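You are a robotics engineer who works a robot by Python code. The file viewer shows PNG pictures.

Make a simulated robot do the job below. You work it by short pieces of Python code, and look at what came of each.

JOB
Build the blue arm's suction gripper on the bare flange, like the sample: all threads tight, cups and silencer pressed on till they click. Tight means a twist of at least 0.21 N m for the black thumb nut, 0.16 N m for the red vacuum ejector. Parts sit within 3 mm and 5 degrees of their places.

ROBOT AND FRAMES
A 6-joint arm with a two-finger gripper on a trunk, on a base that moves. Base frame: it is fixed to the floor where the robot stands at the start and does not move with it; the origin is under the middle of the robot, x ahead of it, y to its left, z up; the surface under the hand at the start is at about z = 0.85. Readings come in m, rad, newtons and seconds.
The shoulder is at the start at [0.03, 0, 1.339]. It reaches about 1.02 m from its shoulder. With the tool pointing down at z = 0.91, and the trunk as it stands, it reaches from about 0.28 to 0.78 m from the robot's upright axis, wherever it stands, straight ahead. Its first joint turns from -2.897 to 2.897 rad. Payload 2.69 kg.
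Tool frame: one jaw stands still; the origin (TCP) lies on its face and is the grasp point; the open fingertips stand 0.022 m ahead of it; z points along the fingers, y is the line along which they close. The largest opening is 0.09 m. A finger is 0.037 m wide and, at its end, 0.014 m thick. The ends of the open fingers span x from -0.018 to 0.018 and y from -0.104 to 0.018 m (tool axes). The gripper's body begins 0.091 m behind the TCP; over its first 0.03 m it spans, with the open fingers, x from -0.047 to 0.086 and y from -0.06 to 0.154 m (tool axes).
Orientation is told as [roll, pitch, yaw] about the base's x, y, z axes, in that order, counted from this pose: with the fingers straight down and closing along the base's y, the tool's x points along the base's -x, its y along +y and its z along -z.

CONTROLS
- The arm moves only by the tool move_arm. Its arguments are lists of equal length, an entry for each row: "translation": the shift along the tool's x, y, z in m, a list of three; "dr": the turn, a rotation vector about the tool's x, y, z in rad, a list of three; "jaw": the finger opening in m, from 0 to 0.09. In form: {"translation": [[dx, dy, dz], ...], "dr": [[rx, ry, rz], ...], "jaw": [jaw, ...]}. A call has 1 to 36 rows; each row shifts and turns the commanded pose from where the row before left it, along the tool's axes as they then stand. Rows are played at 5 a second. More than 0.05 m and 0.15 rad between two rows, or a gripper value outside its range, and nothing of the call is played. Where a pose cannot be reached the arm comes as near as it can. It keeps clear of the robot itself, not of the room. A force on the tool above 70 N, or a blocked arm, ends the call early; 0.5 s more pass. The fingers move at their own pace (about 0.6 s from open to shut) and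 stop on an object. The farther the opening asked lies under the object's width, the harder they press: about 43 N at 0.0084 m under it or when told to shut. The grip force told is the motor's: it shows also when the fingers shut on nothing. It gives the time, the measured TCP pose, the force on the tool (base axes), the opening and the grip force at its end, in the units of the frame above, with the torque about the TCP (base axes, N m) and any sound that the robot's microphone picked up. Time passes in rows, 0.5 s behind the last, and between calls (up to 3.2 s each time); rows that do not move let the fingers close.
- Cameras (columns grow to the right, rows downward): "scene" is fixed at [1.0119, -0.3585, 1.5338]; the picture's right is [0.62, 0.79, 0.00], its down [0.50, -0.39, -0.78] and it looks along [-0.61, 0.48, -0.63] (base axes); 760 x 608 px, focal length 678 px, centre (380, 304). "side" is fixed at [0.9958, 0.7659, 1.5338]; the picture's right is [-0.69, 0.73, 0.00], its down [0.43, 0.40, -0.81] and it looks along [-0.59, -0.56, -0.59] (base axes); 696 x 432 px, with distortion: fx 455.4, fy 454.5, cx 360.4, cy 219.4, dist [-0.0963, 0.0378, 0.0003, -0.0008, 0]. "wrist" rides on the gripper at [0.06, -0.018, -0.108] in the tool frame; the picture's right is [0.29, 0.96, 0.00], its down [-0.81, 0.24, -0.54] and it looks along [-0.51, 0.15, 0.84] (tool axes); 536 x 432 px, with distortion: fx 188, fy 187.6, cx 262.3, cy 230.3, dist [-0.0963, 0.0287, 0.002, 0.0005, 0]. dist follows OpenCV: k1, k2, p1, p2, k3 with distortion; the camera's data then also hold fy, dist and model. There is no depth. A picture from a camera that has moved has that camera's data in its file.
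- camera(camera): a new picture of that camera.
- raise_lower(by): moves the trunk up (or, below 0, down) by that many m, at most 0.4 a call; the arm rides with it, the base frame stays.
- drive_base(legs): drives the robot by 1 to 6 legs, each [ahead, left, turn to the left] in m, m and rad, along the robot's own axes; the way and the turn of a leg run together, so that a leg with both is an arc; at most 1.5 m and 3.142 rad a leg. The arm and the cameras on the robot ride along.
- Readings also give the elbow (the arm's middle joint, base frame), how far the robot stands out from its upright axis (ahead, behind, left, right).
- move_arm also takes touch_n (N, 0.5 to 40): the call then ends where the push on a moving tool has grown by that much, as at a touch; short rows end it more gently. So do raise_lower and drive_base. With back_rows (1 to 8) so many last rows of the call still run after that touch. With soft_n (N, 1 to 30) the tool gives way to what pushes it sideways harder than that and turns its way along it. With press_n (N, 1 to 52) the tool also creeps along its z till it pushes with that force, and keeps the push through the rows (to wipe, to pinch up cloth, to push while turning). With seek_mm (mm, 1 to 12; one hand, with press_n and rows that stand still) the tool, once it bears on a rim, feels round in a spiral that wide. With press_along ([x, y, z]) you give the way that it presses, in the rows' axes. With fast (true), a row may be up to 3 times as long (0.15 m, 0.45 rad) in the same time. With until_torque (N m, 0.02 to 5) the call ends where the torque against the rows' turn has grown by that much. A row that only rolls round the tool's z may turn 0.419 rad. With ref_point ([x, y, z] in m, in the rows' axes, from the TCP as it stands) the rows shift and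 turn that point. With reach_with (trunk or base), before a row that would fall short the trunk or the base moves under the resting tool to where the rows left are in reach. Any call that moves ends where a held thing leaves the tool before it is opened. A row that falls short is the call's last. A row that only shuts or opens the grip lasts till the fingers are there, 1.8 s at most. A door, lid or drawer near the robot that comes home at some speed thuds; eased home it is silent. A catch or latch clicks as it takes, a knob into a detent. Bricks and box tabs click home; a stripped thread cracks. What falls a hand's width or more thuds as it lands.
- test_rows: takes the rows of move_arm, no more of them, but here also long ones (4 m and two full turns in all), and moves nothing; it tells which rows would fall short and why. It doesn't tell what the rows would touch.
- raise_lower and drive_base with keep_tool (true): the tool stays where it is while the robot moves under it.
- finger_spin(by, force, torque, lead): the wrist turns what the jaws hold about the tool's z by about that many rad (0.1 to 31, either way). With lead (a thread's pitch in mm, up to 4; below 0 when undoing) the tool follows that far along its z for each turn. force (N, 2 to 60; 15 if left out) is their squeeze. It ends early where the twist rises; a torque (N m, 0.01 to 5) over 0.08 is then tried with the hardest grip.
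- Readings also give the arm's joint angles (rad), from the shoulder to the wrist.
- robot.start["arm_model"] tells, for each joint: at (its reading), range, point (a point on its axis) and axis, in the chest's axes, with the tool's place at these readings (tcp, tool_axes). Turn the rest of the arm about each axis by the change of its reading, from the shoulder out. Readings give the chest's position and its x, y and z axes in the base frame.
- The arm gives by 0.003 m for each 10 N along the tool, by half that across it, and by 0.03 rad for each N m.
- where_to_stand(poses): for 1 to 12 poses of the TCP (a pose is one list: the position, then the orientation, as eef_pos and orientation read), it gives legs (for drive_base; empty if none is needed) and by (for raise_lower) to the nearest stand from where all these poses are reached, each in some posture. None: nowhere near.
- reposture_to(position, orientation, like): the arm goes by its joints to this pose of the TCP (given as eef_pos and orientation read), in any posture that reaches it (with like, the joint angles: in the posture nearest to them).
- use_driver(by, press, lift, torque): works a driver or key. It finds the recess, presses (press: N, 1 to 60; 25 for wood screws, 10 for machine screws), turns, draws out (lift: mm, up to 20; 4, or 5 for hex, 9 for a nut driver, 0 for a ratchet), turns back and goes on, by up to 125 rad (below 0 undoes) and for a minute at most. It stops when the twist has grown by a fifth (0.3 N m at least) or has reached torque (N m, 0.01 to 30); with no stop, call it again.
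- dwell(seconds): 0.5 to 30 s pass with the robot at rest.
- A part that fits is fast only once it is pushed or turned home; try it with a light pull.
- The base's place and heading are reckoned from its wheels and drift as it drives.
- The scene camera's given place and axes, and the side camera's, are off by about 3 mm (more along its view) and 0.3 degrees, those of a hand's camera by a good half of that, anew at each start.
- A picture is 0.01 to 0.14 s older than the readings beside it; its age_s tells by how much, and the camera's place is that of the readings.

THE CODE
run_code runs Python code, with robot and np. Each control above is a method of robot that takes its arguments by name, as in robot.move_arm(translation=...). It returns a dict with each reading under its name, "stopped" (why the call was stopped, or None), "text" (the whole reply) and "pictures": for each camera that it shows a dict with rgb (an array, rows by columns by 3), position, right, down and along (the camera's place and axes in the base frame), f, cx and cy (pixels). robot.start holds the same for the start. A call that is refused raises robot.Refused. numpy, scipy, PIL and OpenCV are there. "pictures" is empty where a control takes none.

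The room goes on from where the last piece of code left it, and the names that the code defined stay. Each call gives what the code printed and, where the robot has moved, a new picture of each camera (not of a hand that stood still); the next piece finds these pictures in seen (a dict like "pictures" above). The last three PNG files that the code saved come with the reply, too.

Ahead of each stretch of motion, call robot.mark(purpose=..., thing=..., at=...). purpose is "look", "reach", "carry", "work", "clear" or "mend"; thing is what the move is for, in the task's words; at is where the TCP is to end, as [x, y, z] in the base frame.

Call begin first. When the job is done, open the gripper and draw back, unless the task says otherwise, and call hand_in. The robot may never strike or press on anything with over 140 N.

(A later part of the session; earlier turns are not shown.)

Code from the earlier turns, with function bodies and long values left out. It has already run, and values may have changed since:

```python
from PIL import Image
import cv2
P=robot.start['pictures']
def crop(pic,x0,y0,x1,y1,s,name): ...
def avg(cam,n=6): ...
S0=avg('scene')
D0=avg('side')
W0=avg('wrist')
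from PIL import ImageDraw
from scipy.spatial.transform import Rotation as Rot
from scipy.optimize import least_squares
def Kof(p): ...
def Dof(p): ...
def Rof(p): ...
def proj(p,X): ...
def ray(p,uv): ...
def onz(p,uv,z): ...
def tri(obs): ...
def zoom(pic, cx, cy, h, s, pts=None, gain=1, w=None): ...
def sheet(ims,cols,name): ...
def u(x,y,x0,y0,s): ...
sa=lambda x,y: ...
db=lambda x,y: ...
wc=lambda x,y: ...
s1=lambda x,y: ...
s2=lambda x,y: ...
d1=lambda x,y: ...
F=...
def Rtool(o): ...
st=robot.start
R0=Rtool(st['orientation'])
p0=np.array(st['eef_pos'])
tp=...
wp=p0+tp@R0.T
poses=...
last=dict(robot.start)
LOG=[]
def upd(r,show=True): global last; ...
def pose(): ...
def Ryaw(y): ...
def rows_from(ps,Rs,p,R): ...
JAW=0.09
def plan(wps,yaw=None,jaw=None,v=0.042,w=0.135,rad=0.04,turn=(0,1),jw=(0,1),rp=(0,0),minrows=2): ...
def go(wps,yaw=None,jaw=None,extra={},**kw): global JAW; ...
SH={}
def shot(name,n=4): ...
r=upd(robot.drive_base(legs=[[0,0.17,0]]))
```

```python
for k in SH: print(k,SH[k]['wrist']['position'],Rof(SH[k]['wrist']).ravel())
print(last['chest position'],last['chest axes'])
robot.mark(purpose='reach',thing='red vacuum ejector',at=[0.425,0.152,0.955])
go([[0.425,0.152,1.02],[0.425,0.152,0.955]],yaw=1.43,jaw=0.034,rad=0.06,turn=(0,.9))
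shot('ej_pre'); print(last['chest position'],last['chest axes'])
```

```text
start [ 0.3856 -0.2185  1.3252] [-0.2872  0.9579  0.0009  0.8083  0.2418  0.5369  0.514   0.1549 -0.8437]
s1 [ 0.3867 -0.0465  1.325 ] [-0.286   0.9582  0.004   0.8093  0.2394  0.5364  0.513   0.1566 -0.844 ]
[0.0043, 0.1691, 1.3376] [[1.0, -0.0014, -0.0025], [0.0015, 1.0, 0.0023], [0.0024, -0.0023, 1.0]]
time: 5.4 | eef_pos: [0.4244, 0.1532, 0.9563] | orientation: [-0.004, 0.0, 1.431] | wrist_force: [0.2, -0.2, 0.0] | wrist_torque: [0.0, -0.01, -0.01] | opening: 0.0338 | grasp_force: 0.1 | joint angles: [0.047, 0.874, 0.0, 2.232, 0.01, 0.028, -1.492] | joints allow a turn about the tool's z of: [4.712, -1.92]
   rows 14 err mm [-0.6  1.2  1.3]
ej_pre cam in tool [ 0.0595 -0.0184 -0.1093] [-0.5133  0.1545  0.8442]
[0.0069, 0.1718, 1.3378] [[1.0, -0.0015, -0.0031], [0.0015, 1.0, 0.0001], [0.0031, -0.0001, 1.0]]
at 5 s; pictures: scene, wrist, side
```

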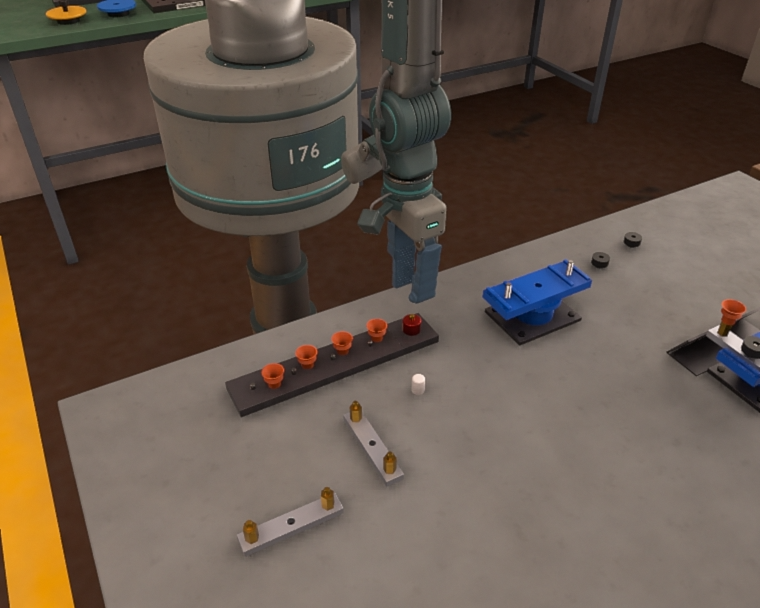

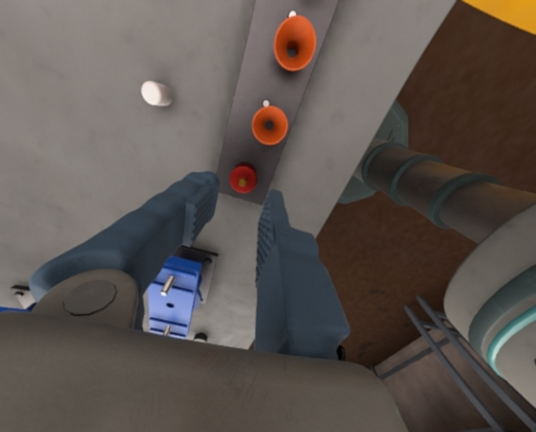

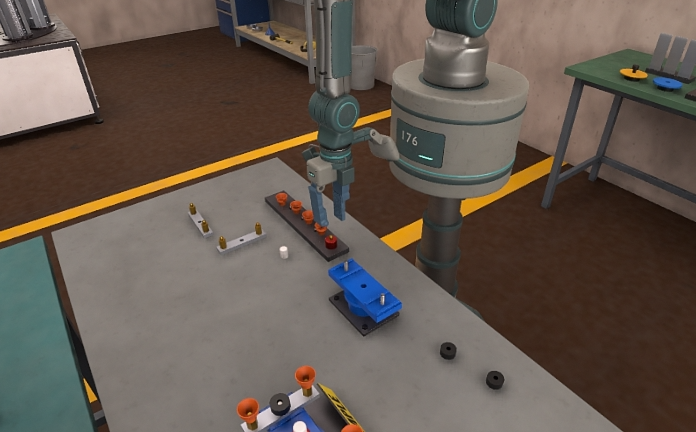

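```python
E=SH['ej_pre']
zoom(E['wrist'],240,140,125,5,gain=1.5,w=110).save('a.png')
wp=E['p']+np.array([[0,0,.022],[.018,0,.022],[-.018,0,.022],[.018,-.034,.022],[-.018,-.034,.022],[.018,0,0],[.018,-.034,0],[-.018,0,0],[-.018,-.034,0]])@E['R'].T
sheet([zoom(E['scene'],412,275,65,7,proj(S0,wp),1.6,w=45),zoom(E['side'],330,210,45,10,proj(D0,wp),1.6,w=32)],2,'b.png')
zoom(SH['s1']['wrist'],315,175,85,5,w=155).save('c.png')
```

```text
at 5 s; pictures: a.png, b.png, c.png
```

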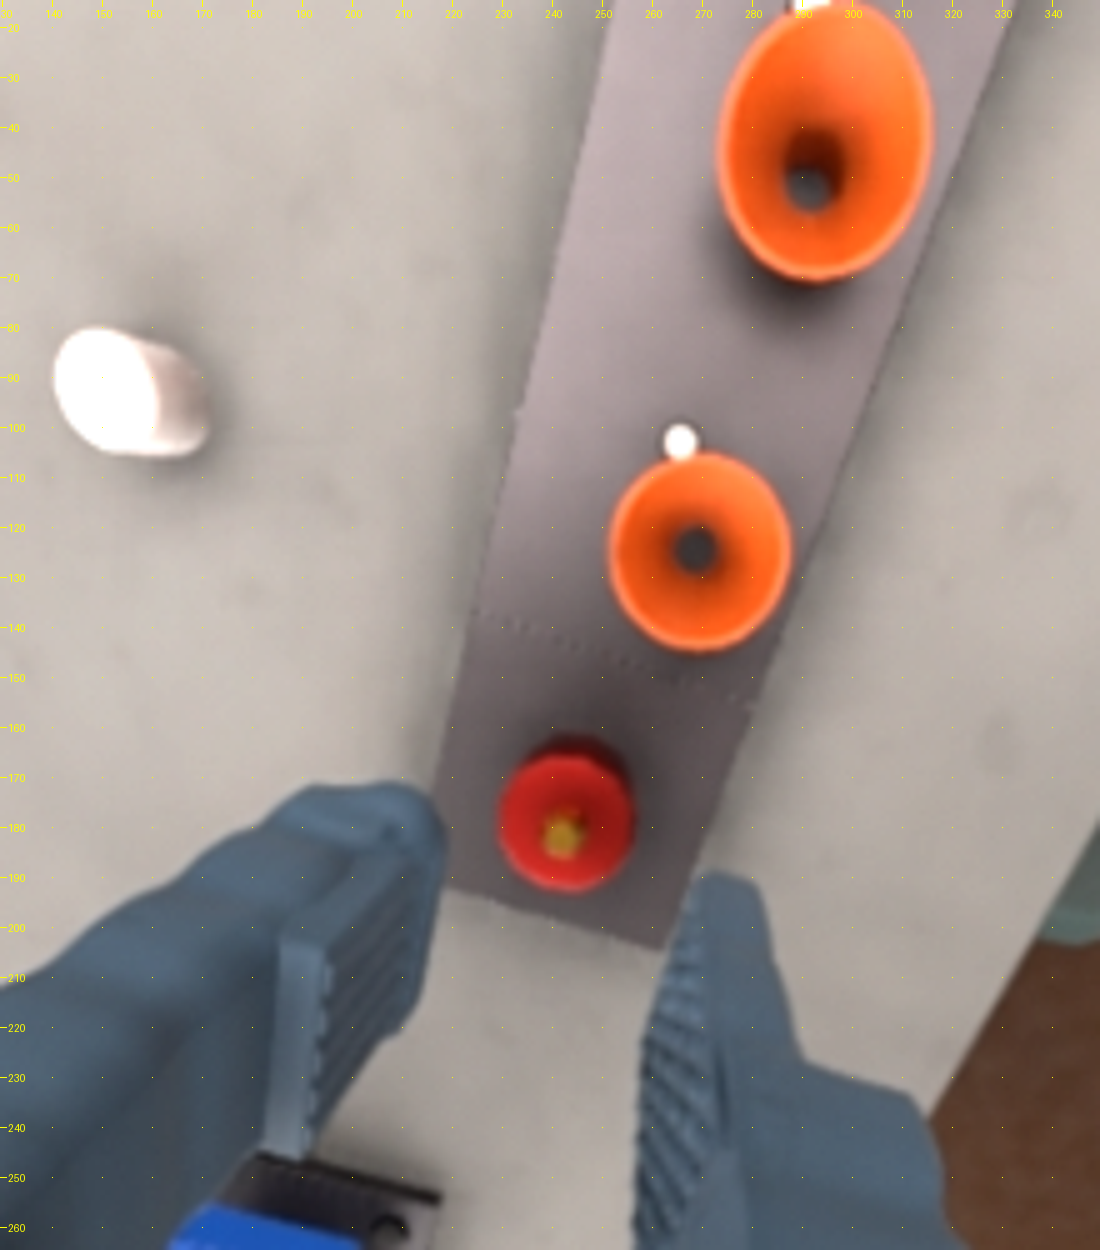

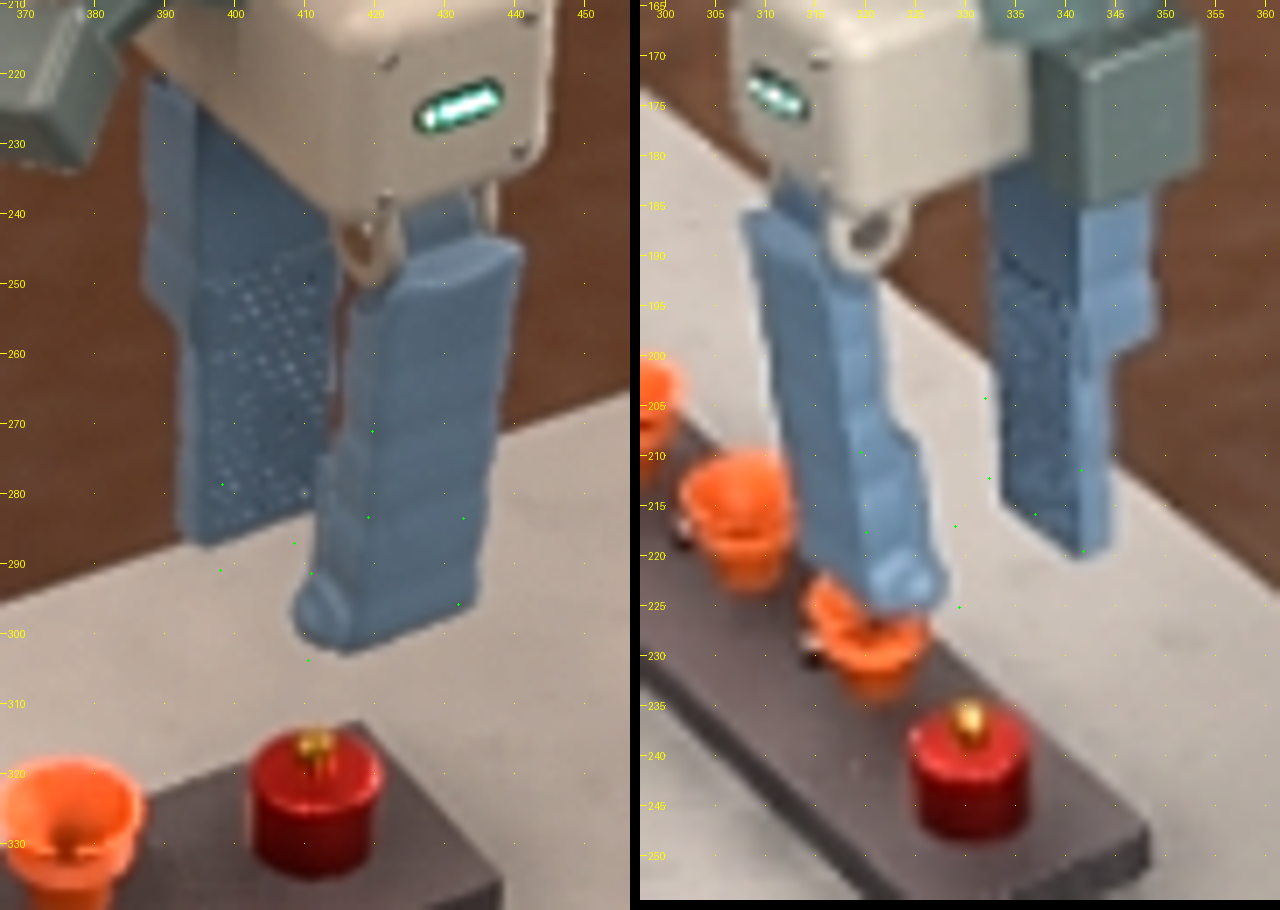

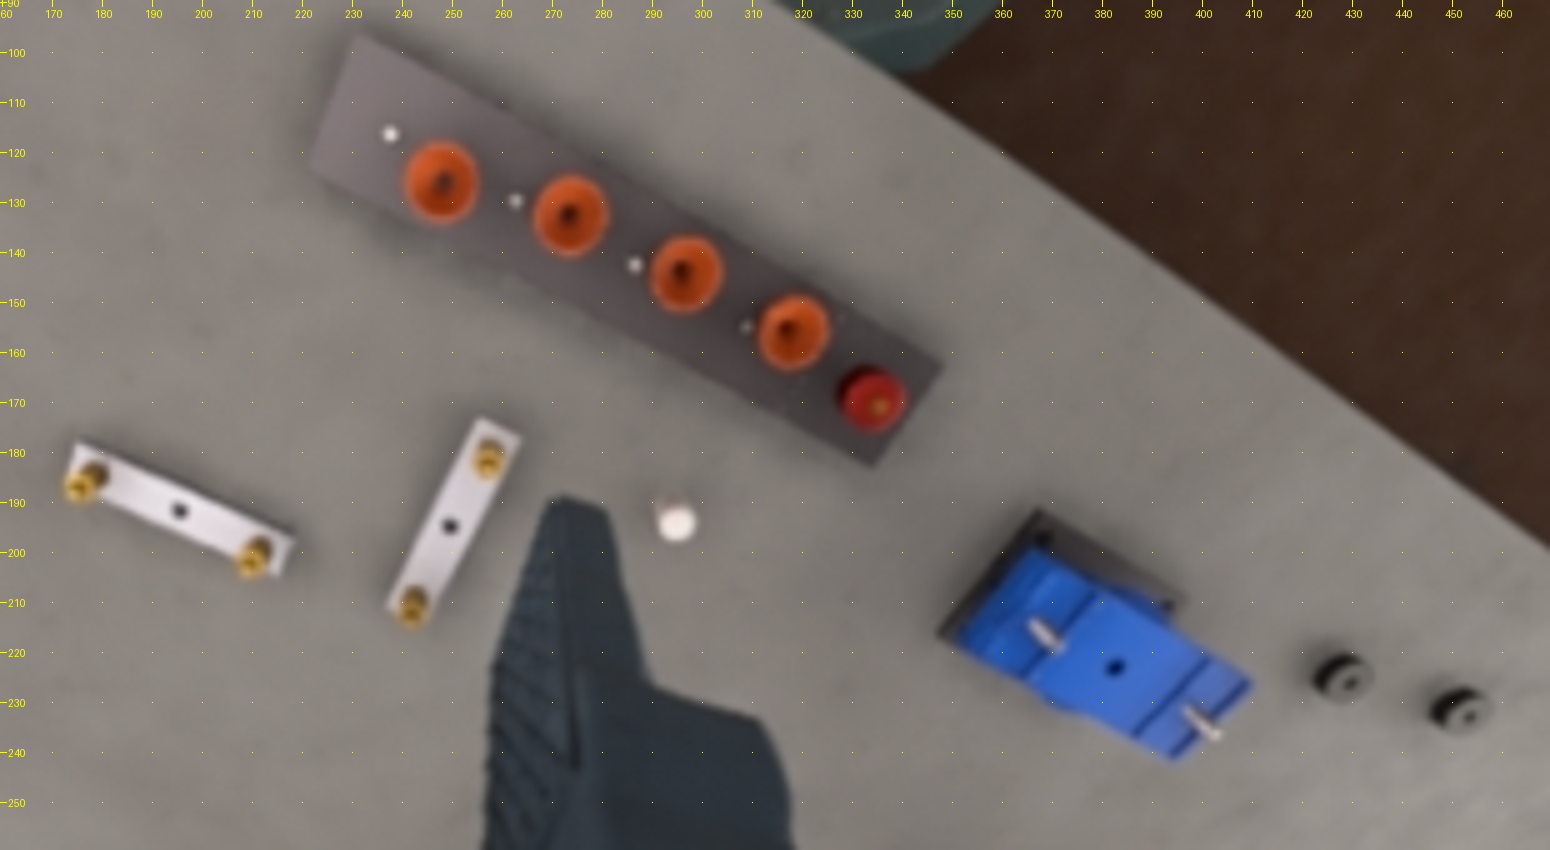

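```python
from scipy.ndimage import map_coordinates, gaussian_filter
def samp(im,uv):
    return np.stack([map_coordinates(im[...,c].astype(float),[uv[...,1],uv[...,0]],order=3,mode='nearest') for c in range(3)],-1)
def circ(c,r,n=72,R=None):
    t=np.linspace(0,2*np.pi,n,endpoint=False); o=np.c_[r*np.cos(t),r*np.sin(t),0*t]
    return np.array(c)+(o if R is None else o@R.T)
def edges(im,uv,nr,rng):
    s=np.arange(-rng-.5,rng+.51,.1); v=samp(im,uv[:,None]+nr[:,None]*s[None,:,None])
    g=np.linalg.norm(v[:,10:]-v[:,:-10],axis=2); s=s[5:-5]; k=g.argmax(1)
    return s[k],g.max(1)*((k>0)&(k<len(s)-1))
def fitcirc(p,c,r,uv0=None,rng=2.0,mask=None):
    uc=proj(p,c)[0]; uv=proj(p,circ(c,r))-uc
    t=np.roll(uv,-1,0)-np.roll(uv,1,0); nr=np.c_[t[:,1],-t[:,0]]; nr/=np.linalg.norm(nr,axis=1)[:,None]
    cen=np.array(uv0,float) if uv0 is not None else uc.copy(); sc=1.
    if mask is not None:
        m=mask(nr); uv=uv[m];nr=nr[m]
    for rg in (rng,1.2,.9):
        d,g=edges(p['rgb'],cen+uv*sc,nr,rg); A=np.c_[nr,(nr*uv).sum(1)]
        w0=np.minimum(g/np.median(g[g>0]),1); w=w0.copy()
        for it in range(5):
            x=np.linalg.lstsq(A*w[:,None],d*w,rcond=None)[0]; e=d-A@x; w=w0/np.sqrt(1+(e/.25)**2)
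        cen=cen+x[:2]; sc+=x[2]
    return cen,r*sc,np.median(np.abs(e))
def blob(p,uv,rad,sign=-1):
    im=p['rgb'].astype(float).sum(2); uv=np.array(uv,float)
    yy,xx=np.mgrid[:im.shape[0],:im.shape[1]]
    for i in range(4):
        d=np.hypot(xx-uv[0],yy-uv[1]); m=d<rad; bg=np.median(im[(d>=rad-.5)&(d<rad+1)])
        w=(im[m]-bg)*sign; w=np.clip(w/w.max()-.2,0,.5)
        uv=np.array([(xx[m]*w).sum(),(yy[m]*w).sum()])/w.sum()
    return uv
V={'S':S0,'D':D0,'start':W0,'s1':SH['s1']['wrist'],'ej_pre':E['wrist']}
OBS={}  # (feature,view)->(uv,sigma)
for k,v in F.items():
    for n,uv in zip(['S','D','start'],v): OBS[k,n]=(np.array(uv),.5)
z1=lambda x,y:u(x,y,160,90,5); z2=lambda x,y:u(x,y,130,15,5)
for k,uv in dict(hole=z1(1116,667),nut1=z1(1351,682),nut2=z1(1470,716),barAhole=z1(450,526),barBhole=z1(180,511),sil=z1(677,523),ej=z1(882,406),cup1=z1(442,183),cup2=z1(571,216),cup3=z1(687,274),cup4=z1(794,332),barA_n=z1(488,462),barA_f=z1(411,615),barB_r=z1(76,490),barB_l=z1(249,565),stud1top=z1(1060,648),stud2top=z1(1215,735)).items(): OBS[k,'s1']=(np.array(uv),.5)
for k,uv in dict(sil=z2(106,391),ej=z2(562,839),cup4=z2(700,555),cup3=z2(825,146),hole=(170,305)).items(): OBS[k,'ej_pre']=(np.array(uv),.5)
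CAL=dict(S=np.zeros(6),D=np.zeros(6),W=np.zeros(6)); NZ={}
def adj(p,x):
    q=dict(p); R=Rof(p); q['position']=p['position']+R.T@x[:3]; R=Rot.from_rotvec(x[3:]).as_matrix()@R
    q['right'],q['down'],q['along']=R; return q
def cam(n,C=None,N=None):
    C=C or CAL; N=NZ if N is None else N
    if n in('S','D'): return adj(V[n],C[n])
    return adj(adj(V[n],C['W']),N.get(n,np.zeros(6)))
X={}
EQZ=[('nut1','nut2'),('barAhole','barBhole'),('cup1','cup4'),('cup2','cup3'),('cup1','cup2'),('stud1top','stud2top'),('stud1bot','stud2bot'),('barA_n','barA_f'),('barB_r','barB_l'),('barA_n','barB_r')]
def BA(sp=.0005,sr=.0012,show=True):
    fs=sorted({k for k,n in OBS}); ws=[n for n in V if n not in('S','D')]
    for k in fs:
        if k not in X: X[k]=tri([(V[n],OBS[f,n][0]) for f,n in OBS if f==k])[0]
    per={n:([fs.index(f) for f,m in OBS if m==n],np.array([OBS[f,m][0] for f,m in OBS if m==n]),np.array([OBS[f,m][1] for f,m in OBS if m==n])) for n in V}
    def un(x):
        return dict(S=x[:6],D=x[6:12],W=x[12:18]),{n:x[18+6*i:24+6*i] for i,n in enumerate(ws)},x[18+6*len(ws):].reshape(-1,3)
    def res(x):
        C,N,Pn=un(x); o=[C['S']/[.003,.003,.005,.005,.005,.005],C['D']/[.003,.003,.005,.005,.005,.005],C['W']/[.0012,.0012,.002,.003,.003,.003]]
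        for n in ws: o.append(N[n]/(np.array([sp]*3+[sr]*3)*(4 if n=='start' else 1)))
        o.append(np.array([(Pn[fs.index(a),2]-Pn[fs.index(b),2])/.0003 for a,b in EQZ]))
        for n,(ix,uv,s) in per.items():
            if len(ix): o.append(((proj(cam(n,C,N),Pn[ix])-uv)/s[:,None]).ravel())
        return np.concatenate(o)
    x0=np.concatenate([CAL['S'],CAL['D'],CAL['W']]+[NZ.get(n,np.zeros(6)) for n in ws]+[X[k] for k in fs])
    s=least_squares(res,x0,loss='soft_l1',f_scale=2,x_scale=1e-3)
    C,N,Pn=un(s.x); CAL.update(C); NZ.update(N); X.update(dict(zip(fs,Pn)))
    sd=np.sqrt(np.diag(np.linalg.inv(s.jac.T@s.jac))); Cs,Ns,Ps=un(sd)
    print('cost',s.cost,len(s.fun)-len(x0))
    for k in CAL: print(k,np.round(CAL[k]*1e3,1),'+-',np.round(Cs[k]*1e3,1))
    for k in ws: print(' ',k,np.round(NZ[k]*1e3,1))
    for k,q in zip(fs,Ps):
        if show is True or k in show: print(k,X[k],np.round(q*1e3,1),{n:tuple(np.round(proj(cam(n),X[k])[0]-OBS[f,n][0],1).tolist()) for f,n in OBS if f==k})
BA(show=())
RAD=dict(cup1=.015,cup2=.015,cup3=.015,cup4=.015,sil=.009,ejtop=.013,nut1=.014,nut2=.014)
X['ejtop']=X['ej']-[0,0,.008]
for k,r in RAD.items():
    for n in V:
        if k.startswith('nut') and n not in 'SD': continue
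        if n=='ej_pre' and k in('cup1','cup2'): continue
        c,rr,e=fitcirc(cam(n),X[k],r); print(k,n,np.round(c-proj(cam(n),X[k])[0],2),round(rr*1e3,2),round(e,2)); OBS[k,n]=(c,.25)
for k,rd in dict(hole=dict(S=5.5,D=4.5,start=3.5,s1=3.5,ej_pre=5.5),barAhole=dict(S=5.5,D=3,start=2.8,s1=3),barBhole=dict(S=6,start=2.8,s1=3)).items():
    for n,q in rd.items():
        c=blob(V[n],proj(cam(n),X[k])[0],q); print(k,n,np.round(c-proj(cam(n),X[k])[0],2)); OBS[k,n]=(c,.25)
BA()
```

```text
cost 12.55010859360149 91
S [ 1.5  0.7  0.   3.1 -4.2 -3.2] +- [2.3 2.5 3.1 2.7 2.4 2.6]
D [-0.7 -1.   3.2 -1.8 -0.8  2.7] +- [2.4 2.5 3.7 2.7 2.3 2.8]
W [0.3 0.2 0.1 2.3 0.7 1.2] +- [0.8 1.  1.5 2.5 2.  2.1]
  start [ 1.   0.6  0.6  0.3 -0.3 -2. ]
  s1 [-0.   0.1 -0.2  0.2  0.1  0.5]
  ej_pre [ 0.  -0.1  0.2  0.1  0.  -0.2]
cup1 S [-0.16  0.23] 15.22 0.22
cup1 D [1.06 0.21] 17.7 0.34
cup1 start [-0.07  0.02] 16.05 0.09
cup1 s1 [ 0.32 -0.58] 14.24 0.16
cup2 S [-0.79  0.41] 14.32 0.22
cup2 D [-0.04  0.92] 16.6 0.35
cup2 start [0.05 0.04] 16.03 0.09
cup2 s1 [0.17 0.33] 15.79 0.09
cup3 S [0.04 0.53] 14.87 0.25
cup3 D [-0.16  0.34] 14.85 0.09
cup3 start [-0.08  0.22] 16.34 0.1
cup3 s1 [0.14 0.45] 15.75 0.05
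cup3 ej_pre [-0.1   0.82] 15.12 0.09
cup4 S [-0.86  0.05] 14.2 0.2
cup4 D [-0.29  0.19] 14.64 0.11
cup4 start [-0.17  0.14] 16.16 0.1
cup4 s1 [-0.15  0.44] 15.89 0.09
cup4 ej_pre [-0.08  0.14] 15.23 0.1
sil S [0.08 0.26] 8.71 0.1
sil D [0.08 0.34] 8.55 0.1
sil start [-0.09  0.1 ] 8.77 0.08
sil s1 [-0.2   0.18] 8.91 0.09
sil ej_pre [0.13 0.29] 8.79 0.15
ejtop S [0.07 0.46] 13.73 0.1
ejtop D [ 0.55 -0.04] 14.88 0.22
ejtop start [-0.12  0.13] 13.67 0.14
ejtop s1 [-0.13  0.4 ] 14.28 0.2
ejtop ej_pre [-0.09  0.11] 13.7 0.19
nut1 S [0.22 0.26] 14.73 0.11
nut1 D [-0.02  0.27] 14.46 0.13
nut2 S [0.09 0.15] 14.76 0.1
nut2 D [-0.17  0.42] 14.71 0.1
hole S [0.33 0.08]
hole D [0.18 0.25]
hole start [-0.09  0.18]
hole s1 [-0.16  0.15]
hole ej_pre [-0.17 -0.15]
barAhole S [0.   0.36]
barAhole D [0.16 0.09]
barAhole start [0.06 0.1 ]
barAhole s1 [-0.02  0.27]
barBhole S [0.1  0.54]
barBhole start [0.3  0.05]
barBhole s1 [0.37 0.34]
cost 32.237983695431524 110
S [ 1.4  0.9  1.7  2.4 -4.5 -4.7] +- [2.1 2.3 2.7 2.5 2.3 2.2]
D [-0.8 -0.3  2.  -3.2 -0.8  2.4] +- [2.3 2.4 3.2 2.4 2.2 2.4]
W [ 0.4  0.1 -0.6  2.2  0.9  2.5] +- [0.8 1.  1.5 2.1 1.9 2. ]
  start [ 1.6  0.7 -0.1  0.8  1.5 -2.8]
  s1 [-0.1  0.1 -0.2  0.3  0.3  0.3]
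  ej_pre [ 0.  -0.1  0.1  0.  -0.2  0.3]
barA_f [ 0.6185 -0.0318  0.8886] [1.2 1.  1.9] {'S': (-0.3, 0.1), 'D': (0.4, 0.1), 's1': (0.1, 0.8)}
barA_n [ 0.5279 -0.0156  0.8886] [1.1 1.  1.9] {'S': (-0.4, 0.1), 'D': (0.5, 0.1), 's1': (0.2, 1.0)}
barAhole [ 0.5744 -0.0239  0.8591] [1.  0.9 1.9] {'S': (0.0, -0.0), 'D': (-0.1, 0.0), 's1': (0.0, -0.1), 'start': (-0.0, 0.0)}
barB_l [ 0.6131 -0.1184  0.8886] [1.2 1.1 1.9] {'S': (-0.1, 0.0), 'D': (0.2, -0.1), 's1': (0.0, 0.5)}
barB_r [ 0.5959 -0.2085  0.8886] [1.3 1.2 1.9] {'S': (0.0, 0.2), 'D': (0.7, -0.0), 's1': (-0.1, 0.2)}
barBhole [ 0.6056 -0.1642  0.8591] [1.2 1.  2. ] {'S': (0.1, -0.0), 'D': (0.1, 0.2), 's1': (-0.2, -0.2), 'start': (-0.1, 0.1)}
cup1 [ 0.4137 -0.0681  0.8885] [0.9 0.8 1.9] {'S': (-0.2, -0.2), 'D': (-0.6, 0.1), 's1': (0.1, 0.4), 'start': (0.3, -0.2)}
cup2 [ 0.4115 -0.013   0.8884] [0.8 0.8 1.9] {'S': (0.4, 0.1), 'D': (0.1, -0.6), 's1': (-0.1, -0.2), 'start': (-0.2, 0.0)}
cup3 [0.4192 0.0424 0.8885] [0.8 0.7 1.9] {'S': (-0.1, -0.1), 'D': (0.2, -0.0), 's1': (-0.1, -0.1), 'ej_pre': (-0.1, 0.0), 'start': (-0.0, 0.0)}
cup4 [0.4275 0.0983 0.8887] [0.8 0.8 1.9] {'S': (0.5, 0.3), 'D': (0.2, -0.0), 's1': (0.0, -0.2), 'ej_pre': (0.1, -0.1), 'start': (-0.0, -0.0)}
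ej [0.4449 0.1506 0.8915] [0.9 0.9 2. ] {'S': (-0.2, -0.1), 'D': (-0.1, 0.4), 'start': (0.3, 0.4), 's1': (-0.1, 0.1), 'ej_pre': (0.2, -0.1)}
ejtop [0.4451 0.1508 0.8831] [0.8 0.9 1.9] {'S': (-0.1, -0.1), 'D': (-0.5, 0.3), 'start': (0.0, 0.0), 's1': (0.1, -0.1), 'ej_pre': (-0.0, 0.1)}
hole [0.5263 0.3295 0.9113] [1.1 1.2 1.8] {'S': (-0.0, 0.0), 'D': (-0.1, 0.0), 'start': (0.1, -0.1), 's1': (0.1, 0.1), 'ej_pre': (0.0, 0.0)}
nut1 [0.5055 0.5212 0.8675] [1.4 1.6 2.1] {'S': (-0.1, -0.0), 'D': (0.0, 0.1), 'start': (-0.1, 0.1), 's1': (-0.2, 0.3)}
nut2 [0.5021 0.6169 0.8675] [1.5 1.9 2.1] {'S': (0.0, 0.1), 'D': (0.1, -0.1), 'start': (0.1, 0.2), 's1': (-0.4, 0.3)}
sil [0.5345 0.0869 0.8723] [0.9 0.8 1.8] {'S': (-0.0, 0.1), 'D': (-0.0, -0.1), 'start': (0.0, 0.0), 's1': (0.2, 0.0), 'ej_pre': (0.0, -0.0)}
stud1bot [0.5177 0.2725 0.9112] [1.2 1.2 1.9] {'S': (0.1, -0.2), 'D': (-0.3, 0.1), 'start': (0.1, -0.3)}
stud1top [0.5166 0.2721 0.9353] [1.1 1.2 1.8] {'S': (0.0, -0.3), 'D': (0.0, 0.0), 'start': (-0.3, 0.1), 's1': (-0.1, -0.1)}
stud2bot [0.5369 0.3868 0.9112] [1.3 1.4 1.9] {'S': (0.1, -0.3), 'D': (-0.1, 0.2), 'start': (-0.4, -0.4)}
stud2top [0.5359 0.3865 0.9353] [1.2 1.4 1.8] {'S': (0.2, 0.1), 'D': (0.1, -0.2), 'start': (-0.1, -0.0), 's1': (0.1, -0.3)}
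at 5 s; pictures: none, as the robot has not moved
```

```python
def intool(p,pos,R):
    q=dict(p); q['position']=(p['position']-pos)@R; q['right'],q['down'],q['along']=Rof(p)@R; return q
def tc(name,c):
    d=SH[name]; return intool(adj(d[c],CAL[dict(scene='S',side='D',wrist='W')[c]]),d['p'],d['R'])
def onx(p,uv,x):
    d=ray(p,uv); return p['position']+d*(x-p['position'][0])/d[0]
print('hinge-',tri([(tc('start','scene'),(55.5,131.7)),(tc('ej_pre','side'),(320.3,187.5))]))
print('hinge+',tri([(tc('ej_pre','scene'),(418.8,244)),(tc('ej_pre','wrist'),(91,296))]))
w=tc('ej_pre','wrist')
print('fix tip corner +x',tri([(w,(269.3,189.5)),(tc('ej_pre','scene'),(396.3,287.6)),(tc('ej_pre','side'),(333.5,214.7)),(tc('start','scene'),(130.5,210))]))
print('fix tip corner -x',tri([(w,(257.8,222)),(tc('ej_pre','side'),(340.8,220.5)),(tc('start','scene'),(143.5,223.5))]))
print('pad top corner +x',tri([(w,(194.5,203)),(tc('ej_pre','scene'),(412,275))]))
for uv in [(194.5,203),(213,186),(216,178),(209,171.3),(193,172)]: print(uv,onx(w,uv,.0175))
for uv in [(191,246),(205,223),(213,215)]: print(uv,onx(w,uv,-.0175))
def rect(p,x,name,gain=2):
    ys=np.arange(-.11,.04,.0002); zs=np.arange(-.09,.04,.0002); Y,Z=np.meshgrid(ys,zs)
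    uv=proj(p,np.c_[Y.ravel()*0+x,Y.ravel(),Z.ravel()]).reshape(*Y.shape,2).astype(np.float32)
    I=Image.fromarray(np.clip(cv2.remap(p['rgb'],uv[...,0],uv[...,1],cv2.INTER_CUBIC)*float(gain),0,255).astype(np.uint8)); d=ImageDraw.Draw(I)
    for y in range(-110,40,10):
        d.text(((y+110)*5,0),str(y),fill='yellow')
        for z in range(-90,40,10): d.ellipse([(y+110)*5-1,(z+90)*5-1,(y+110)*5+1,(z+90)*5+1],fill='red'); d.text((0,(z+90)*5),str(z),fill='yellow')
    return I
sheet([rect(w,.0175,''),rect(tc('ej_pre','side'),-.0175,'',1.4),rect(tc('start','scene'),-.0175,'',1.6),rect(tc('s1','wrist'),.0175,'')],2,'a.png')
```

```text
hinge- (array([-0.0087, -0.0462, -0.079 ]), [array([ 0.1, -0.3]), array([-0. ,  0.1])])
hinge+ (array([ 0.0111, -0.0489, -0.0812]), [array([ 0.1, -0.2]), array([ 0.3, -1.4])])
fix tip corner +x (array([0.0141, 0.0007, 0.0225]), [array([-0.2,  0.6]), array([-0.3,  0.2]), array([ 0.1, -0. ]), array([-0.3, -0.1])])
fix tip corner -x (array([-0.0145,  0.0006,  0.023 ]), [array([ 0.3, -0.1]), array([0.3, 0.2]), array([-0.9, -0.3])])
pad top corner +x (array([ 0.0139, -0.0393, -0.0258]), [array([-0.1,  0.2]), array([-0.1,  0. ])])
(194.5, 203) [ 0.0175 -0.0377 -0.0322]
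(213, 186) [ 0.0175 -0.0349 -0.0069]
(216, 178) [ 0.0175 -0.0363  0.0072]
(209, 171.3) [ 0.0175 -0.0431  0.0163]
(193, 172) [ 0.0175 -0.0509  0.0067]
(191, 246) [-0.0175 -0.0396 -0.0213]
(205, 223) [-0.0175 -0.0383  0.0067]
(213, 215) [-0.0175 -0.0356  0.0206]
at 5 s; pictures: a.png
```

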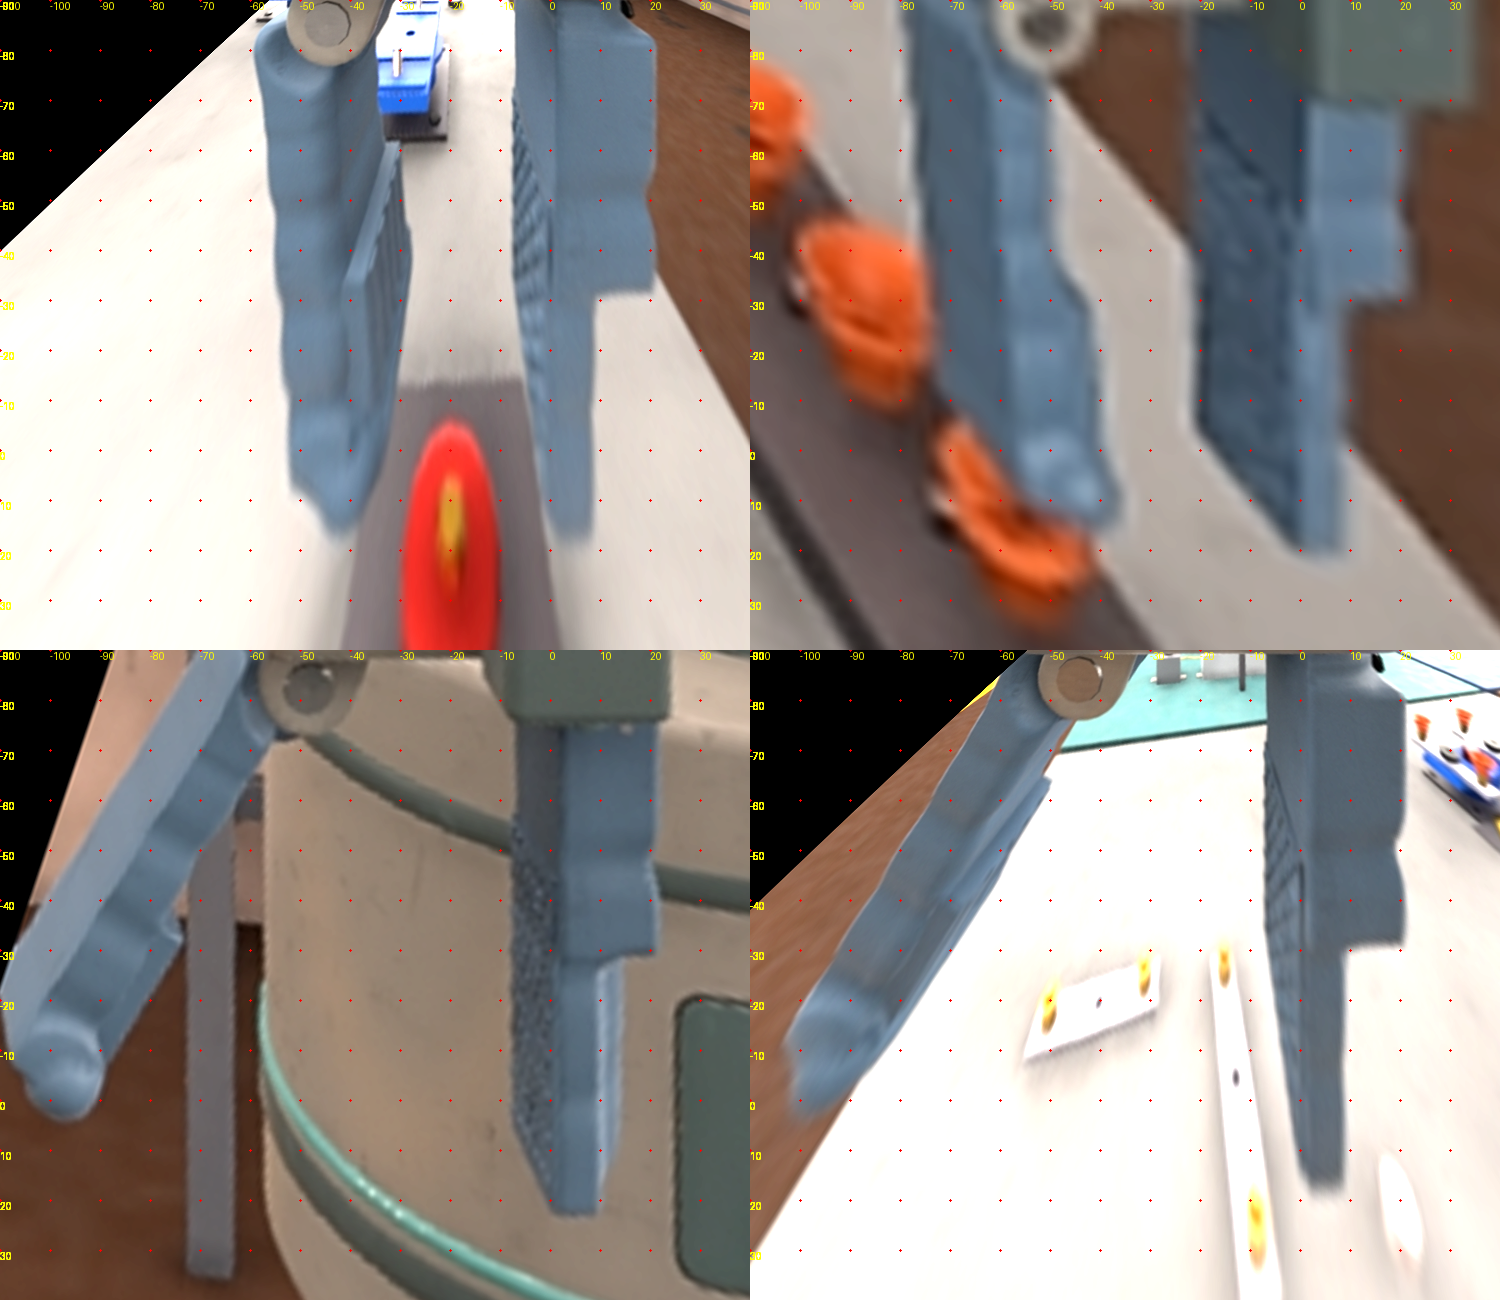

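```python
MNT=np.array([0.0594,-0.0185,-0.1083])
def tcp_for(c,yaw,half,z):
    q=np.array([c[0],c[1],z])+Ryaw(yaw)@np.array([0,half,0]); return q
tgt=tcp_for(X['ejtop'],1.43,.0135+.003,.915)
robot.mark(purpose='reach',thing='red vacuum ejector',at=tgt.tolist())
upd(robot.raise_lower(by=-0.15,keep_tool=True))
go([tgt],yaw=1.43,v=.025)
d=shot('ej_pre2'); V['ej_pre2']=d['wrist']; print(last['chest position'],last['chest axes'])
for k in ('cup3','cup4','sil','ejtop'):
    try:
        c,rr,e=fitcirc(cam('ej_pre2'),X[k],dict(RAD,ejtop=.0135)[k],rng=3); print(k,c,np.round(c-proj(cam('ej_pre2'),X[k])[0],2),round(rr*1e3,2),round(e,2), onz(cam('ej_pre2'),c,X[k][2])-X[k])
    except Exception as ex: print(k,ex)
```

```text
time: 8.2 | eef_pos: [0.4259, 0.1522, 0.9562] | orientation: [-0.004, -0.001, 1.431] | wrist_force: [-0.2, -0.2, -0.3] | wrist_torque: [0.02, -0.03, -0.01] | opening: 0.0338 | grasp_force: 0.1 | joint angles: [0.049, 0.473, 0.0, 2.304, 0.002, 0.36, -1.484]
time: 9.5 | eef_pos: [0.4257, 0.155, 0.9167] | orientation: [0.002, 0.004, 1.432] | wrist_force: [-0.3, 0.3, 0.9] | wrist_torque: [-0.01, -0.01, 0.0] | opening: 0.0338 | grasp_force: 0.1 | joint angles: [0.042, 0.581, 0.0, 2.293, -0.014, 0.267, -1.461] | joints allow a turn about the tool's z of: [4.363, -1.571]
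   rows 4 err mm [-3.0329  1.8782  1.7   ]
ej_pre2 cam in tool [ 0.0609 -0.0202 -0.107 ] [-0.5134  0.1554  0.8439]
[0.0048, 0.1716, 1.189] [[1.0, -0.0015, -0.0027], [0.0015, 1.0, 0.0001], [0.0027, -0.0002, 1.0]]
cup3 [308.6497  17.9428] [-1.84  0.09] 14.89 0.13 [0.0009 0.0002 0.    ]
cup4 [273.9049 127.9585] [-1.25 -1.06] 14.96 0.09 [ 0.0009 -0.0005  0.    ]
sil [123.2699  86.6572] [ 1.27 -0.3 ] 8.66 0.18 [-0.0009 -0.0003  0.    ]
ejtop [240.4585 194.0226] [-0.46 -1.91] 13.67 0.2 [ 0.0005 -0.0016  0.    ]
at 9 s; pictures: scene, wrist, side
```

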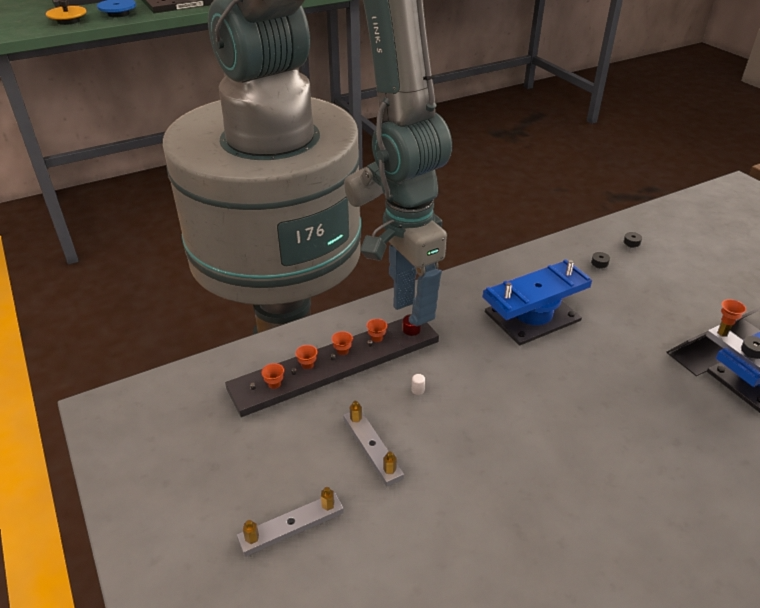

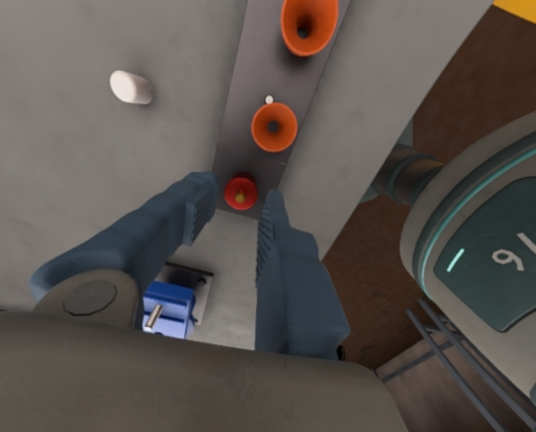

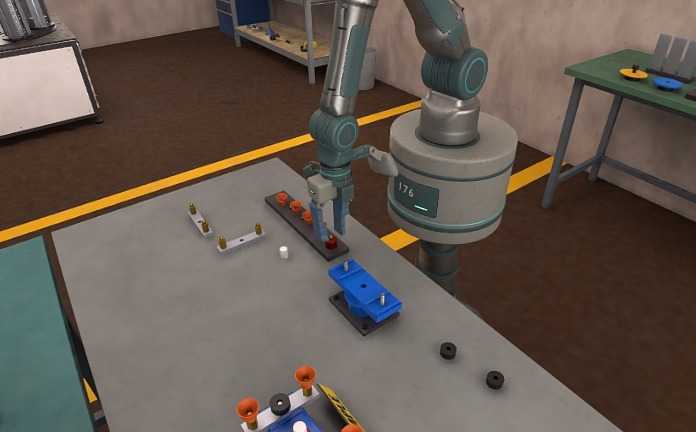

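```python
MNT=np.array([0.0598,-0.0183,-0.1080])
RM=Rot.from_matrix([Rof(d['wrist'])@d['R'] for d in SH.values()]).mean().as_matrix(); print(RM)
def WT():
    q=dict(W0); q['position']=MNT.copy(); q['right'],q['down'],q['along']=RM; return adj(q,CAL['W'])
def campose(w):
    R=Rof(w).T@RM; return w['position']-R@MNT,R
def vispose(n): return campose(adj(V[n],NZ.get(n,np.zeros(6))))
def rpy(R): return Rot.from_matrix(R@np.diag([-1,1,-1.])).as_euler('xyz')
AM=robot.start['arm_model']
def fk(r):
    q=np.array(r['joint angles'])-AM['at']; p=np.array(AM['tcp']); R=np.array(AM['tool_axes']).T
    for i in range(6,-1,-1):
        a=np.array(AM['axis'][i]); 
        if not a.any(): continue
        Q=Rot.from_rotvec(a/np.linalg.norm(a)*q[i]).as_matrix(); c=np.array(AM['point'][i]); p=c+Q@(p-c); R=Q@R
    C=np.array(r['chest axes']).T; return np.array(r['chest position'])+C@p,C@R
RAD['ejtop']=.0135
for k in ('cup3','cup4','sil','ejtop'):
    OBS[k,'ej_pre2']=(fitcirc(cam('ej_pre2'),X[k],RAD[k],rng=3)[0],.25 if k!='cup3' else .6)
BA(sp=.0008,sr=.0015,show=('cup3','cup4','sil','ejtop','hole'))
p,R=vispose('ej_pre2'); print('vis',p,rpy(R)); print('cam',campose(V['ej_pre2'])[0],rpy(campose(V['ej_pre2'])[1])); print('fk',fk(last)[0],rpy(fk(last)[1]),'target',tgt)
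print('ej in tool',(X['ejtop']-p)@R)
for r in LOG: print(fk(r)[0],np.array(r['eef_pos']),rpy(fk(r)[1]),r['orientation'])
for n in ('s1','ej_pre'): print(campose(V[n])[0],rpy(campose(V[n])[1]),vispose(n)[0])
pts=np.r_[proj(cam('ej_pre2'),circ(X['ejtop'],.0135,24)),proj(WT(),[[.0145,0,.022],[-.0145,0,.022],[0,0,.022],[.0145,0,0],[-.0145,0,0],[.0145,.008,.022],[-.0145,0,-.02]])]
zoom(V['ej_pre2'],240,205,50,10,pts,1.8).save('a.png')
```

```text
[[ 0.288   0.9576 -0.0004]
 [-0.8079  0.2427 -0.5371]
 [-0.5142  0.155   0.8435]]
cost 34.46052951809567 118
S [ 1.5  1.3  0.2  3.4 -4.6 -4.6] +- [2.2 2.3 2.8 2.5 2.3 2.3]
D [-0.5  0.5  0.3 -2.6 -0.5  1.6] +- [2.3 2.4 3.3 2.4 2.2 2.5]
W [ 0.3  0.2 -0.4  1.8  1.5  2.6] +- [0.8 1.  1.5 2.2 2.  2.1]
  start [ 1.3  0.4 -0.3  1.1  1.8 -2.5]
  s1 [-0.1  0.1 -0.1  0.3  0.4  0.5]
  ej_pre [-0.2 -0.9  0.9 -0.1 -0.5  0.4]
  ej_pre2 [ 0.4  0.8 -0.8  0.2  0.4 -0.1]
cup3 [0.4195 0.0422 0.887 ] [0.9 0.9 1.9] {'S': (-0.1, -0.1), 'D': (0.2, -0.0), 's1': (-0.1, -0.1), 'ej_pre': (-0.1, -0.0), 'start': (-0.1, 0.0), 'ej_pre2': (-0.1, 0.2)}
cup4 [0.4279 0.0983 0.8871] [0.9 0.9 1.9] {'S': (0.6, 0.3), 'D': (0.2, -0.0), 's1': (0.0, -0.2), 'ej_pre': (-0.0, -0.1), 'start': (-0.0, 0.0), 'ej_pre2': (0.1, -0.0)}
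ejtop [0.4455 0.1508 0.8815] [0.9 1.  2. ] {'S': (-0.1, -0.1), 'D': (-0.6, 0.3), 'start': (-0.0, -0.0), 's1': (0.0, -0.2), 'ej_pre': (-0.0, -0.0), 'ej_pre2': (0.0, 0.1)}
hole [0.5269 0.33   0.9098] [1.1 1.2 1.8] {'S': (-0.0, 0.0), 'D': (-0.1, 0.1), 'start': (0.1, -0.1), 's1': (0.1, 0.1), 'ej_pre': (0.0, -0.0)}
sil [0.5351 0.0869 0.8707] [1.  0.9 1.9] {'S': (0.0, 0.1), 'D': (0.0, -0.1), 'start': (0.1, -0.0), 's1': (0.2, 0.0), 'ej_pre': (0.1, 0.1), 'ej_pre2': (-0.1, -0.1)}
vis [0.427  0.1538 0.9168] [0.0025 0.0047 1.4314]
cam [0.4274 0.1536 0.9157] [0.0026 0.005  1.4318]
fk [0.4241 0.1548 0.9183] [-0.0007  0.0045  1.4311] target [0.4287 0.1531 0.915 ]
ej in tool [ 0.0002 -0.0188  0.0352]
[ 0.4423 -0.0283  1.2188] [ 0.4459 -0.0283  1.2167] [ 0.0015  0.0005 -0.0014] [0.002, 0.002, -0.002]
[0.4241 0.1539 0.9574] [0.4244 0.1532 0.9563] [-0.0069  0.      1.4336] [-0.004, 0.0, 1.431]
[0.4224 0.1532 0.959 ] [0.4259 0.1522 0.9562] [-0.0044 -0.0002  1.4317] [-0.004, -0.001, 1.431]
[0.4241 0.1548 0.9183] [0.4257 0.155  0.9167] [-0.0007  0.0045  1.4311] [0.002, 0.004, 1.432]
[ 0.4463 -0.028   1.2169] [ 0.0032  0.0018 -0.0021] [ 0.4464 -0.0281  1.2171]
[0.4246 0.1534 0.9576] [-0.0052  0.0008  1.4322] [0.4248 0.1531 0.9563]
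at 9 s; pictures: a.png
```

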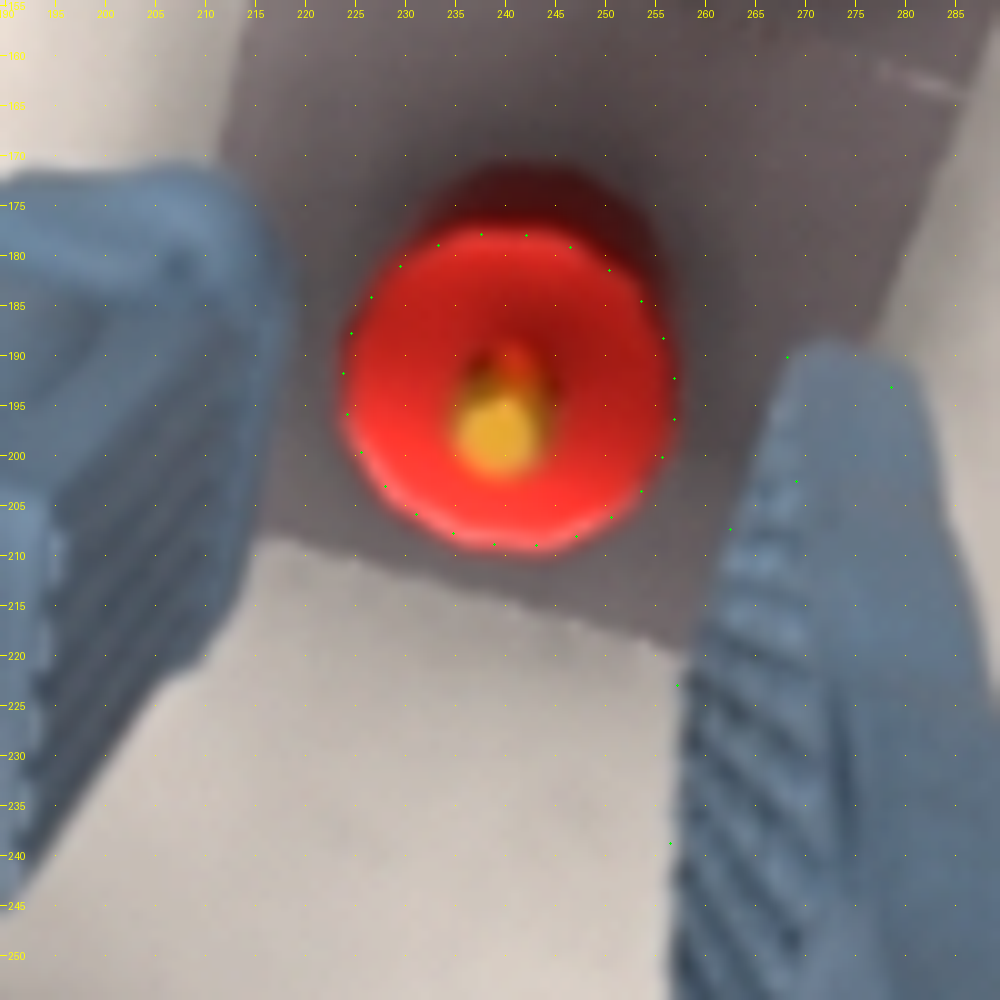

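```python
def setpose(p,R):
    last['eef_pos']=list(p); o=rpy(R); 
    o[2]+=2*np.pi*np.round((last['orientation'][2]-o[2])/(2*np.pi)); last['orientation']=list(o)
def rows(T,J,D=None,**kw):
    global JAW
    D=D if D is not None else [[0,0,0]]*len(T)
    if np.isscalar(J): J=[J]*len(T)
    r=robot.move_arm(translation=[[float(x) for x in t] for t in T],dr=[[float(x) for x in t] for t in D],jaw=[float(j) for j in J],**kw); JAW=J[-1]
    return upd(r)
def relocate(n,feats,sp=.001,sr=.0015,rng=3,show=True):
    # pose of a wrist shot from known round features
    for k in feats:
        try:
            c,rr,e=fitcirc(cam(n),X[k],RAD[k],rng=rng) if k in RAD else (blob(V[n],proj(cam(n),X[k])[0],BR[k]*188/np.linalg.norm(X[k]-V[n]['position'])),0,0)
        except Exception as ex: print(k,'fail'); continue
        if show: print('  ',k,np.round(c,1),np.round(c-proj(cam(n),X[k])[0],2),round(rr*1e3,2),round(e,2))
        OBS[k,n]=(c,.3)
    ks=[k for k,m in OBS if m==n]
    f=lambda x:np.r_[x/np.array([sp]*3+[sr]*3),np.concatenate([(proj(cam(n,None,{n:x}),X[k])[0]-OBS[k,n][0])/OBS[k,n][1] for k in ks])]
    s=least_squares(f,np.zeros(6),loss='soft_l1',f_scale=2,x_scale=1e-3); NZ[n]=s.x; p,R=vispose(n); print(n,'vis',p,rpy(R),'corr',np.round(s.x*1e3,1),'res',np.round(s.fun[6:]*.3,1)); return p,R
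robot.mark(purpose='reach',thing='red vacuum ejector',at=tcp_for(X['ejtop'],1.43,.0138,.8875).tolist())
dr=Rot.from_matrix(R.T@Ryaw(1.43)).as_rotvec()*.7
rows([[0.0002,-.002,.008],[0,0,.012],[0,-.0008,.007],[0,-.0019,.002],[0,0,0],[0,0,0]],[.034]*4+[.018,.018],[dr/2,dr/2]+[[0,0,0]]*4)
d=shot('ej_grip'); V['ej_grip']=d['wrist']; p,R=relocate('ej_grip',['cup4','sil'])
print('ej in tool',(X['ejtop']-p)@R)
c,rr,e=fitcirc(cam('ej_grip'),X['ejtop'],.0135,mask=lambda n:abs(n[:,1])>.35); print(c,rr,e,onz(cam('ej_grip'),c,X['ejtop'][2]))
def fx(name,c): return adj(SH[name][c],CAL['S' if c=='scene' else 'D'])
TIP=np.array([[.0145,0,.022],[-.0145,0,.022],[.0145,.008,.022],[-.0145,.008,.022]])
def three(name,wpts,cen,p,R,fn='a.png',g=1.7):
    pts=np.r_[p+TIP@R.T,wpts]; w=dict(WT()); w['rgb']=SH[name]['wrist']['rgb']
    S,D=fx(name,'scene'),fx(name,'side')
    sheet([zoom(w,240,205,55,5,proj(w,(pts-p)@R),g,w=50),zoom(S,*proj(S,cen)[0],27,10,proj(S,pts),g,w=25),zoom(D,*proj(D,cen)[0],23,12,proj(D,pts),g,w=21)],3,fn)
three('ej_grip',circ(X['ejtop'],.0135,12),X['ejtop'],p,R)
```

```text
time: 11.7 | eef_pos: [0.4315, 0.1548, 0.8871] | orientation: [0.002, -0.005, 1.43] | wrist_force: [0.9, 0.2, 0.9] | mean force: [0.39, -0.11, 0.21] | wrist_torque: [0.04, -0.02, 0.01] | opening: 0.0258 | grasp_force: 36.2 | joint angles: [0.047, 0.663, 0.0, 2.265, 0.017, 0.211, -1.496] | joints allow a turn about the tool's z of: [4.538, -1.571]
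ej_grip cam in tool [ 0.0605 -0.0194 -0.1078] [-0.5119  0.1557  0.8448]
   cup4 [287.4 133.4] [0.2  0.09] 15.08 0.09
   sil [97.7 80.2] [1.28 0.14] 8.77 0.2
ej_grip vis [0.4326 0.1536 0.8873] [ 0.0024 -0.0024  1.4309] corr [-0.2  0.3 -0.5  0.  -0.1  0.5] res [ 0.  -0.1 -0.1  0.1]
ej in tool [ 0.001  -0.0132  0.0058]
[244.0753 211.6499] 0.013698258469961864 0.24670203806207897 [0.4456 0.151  0.8815]
at 12 s; pictures: scene, wrist, side, a.png
```

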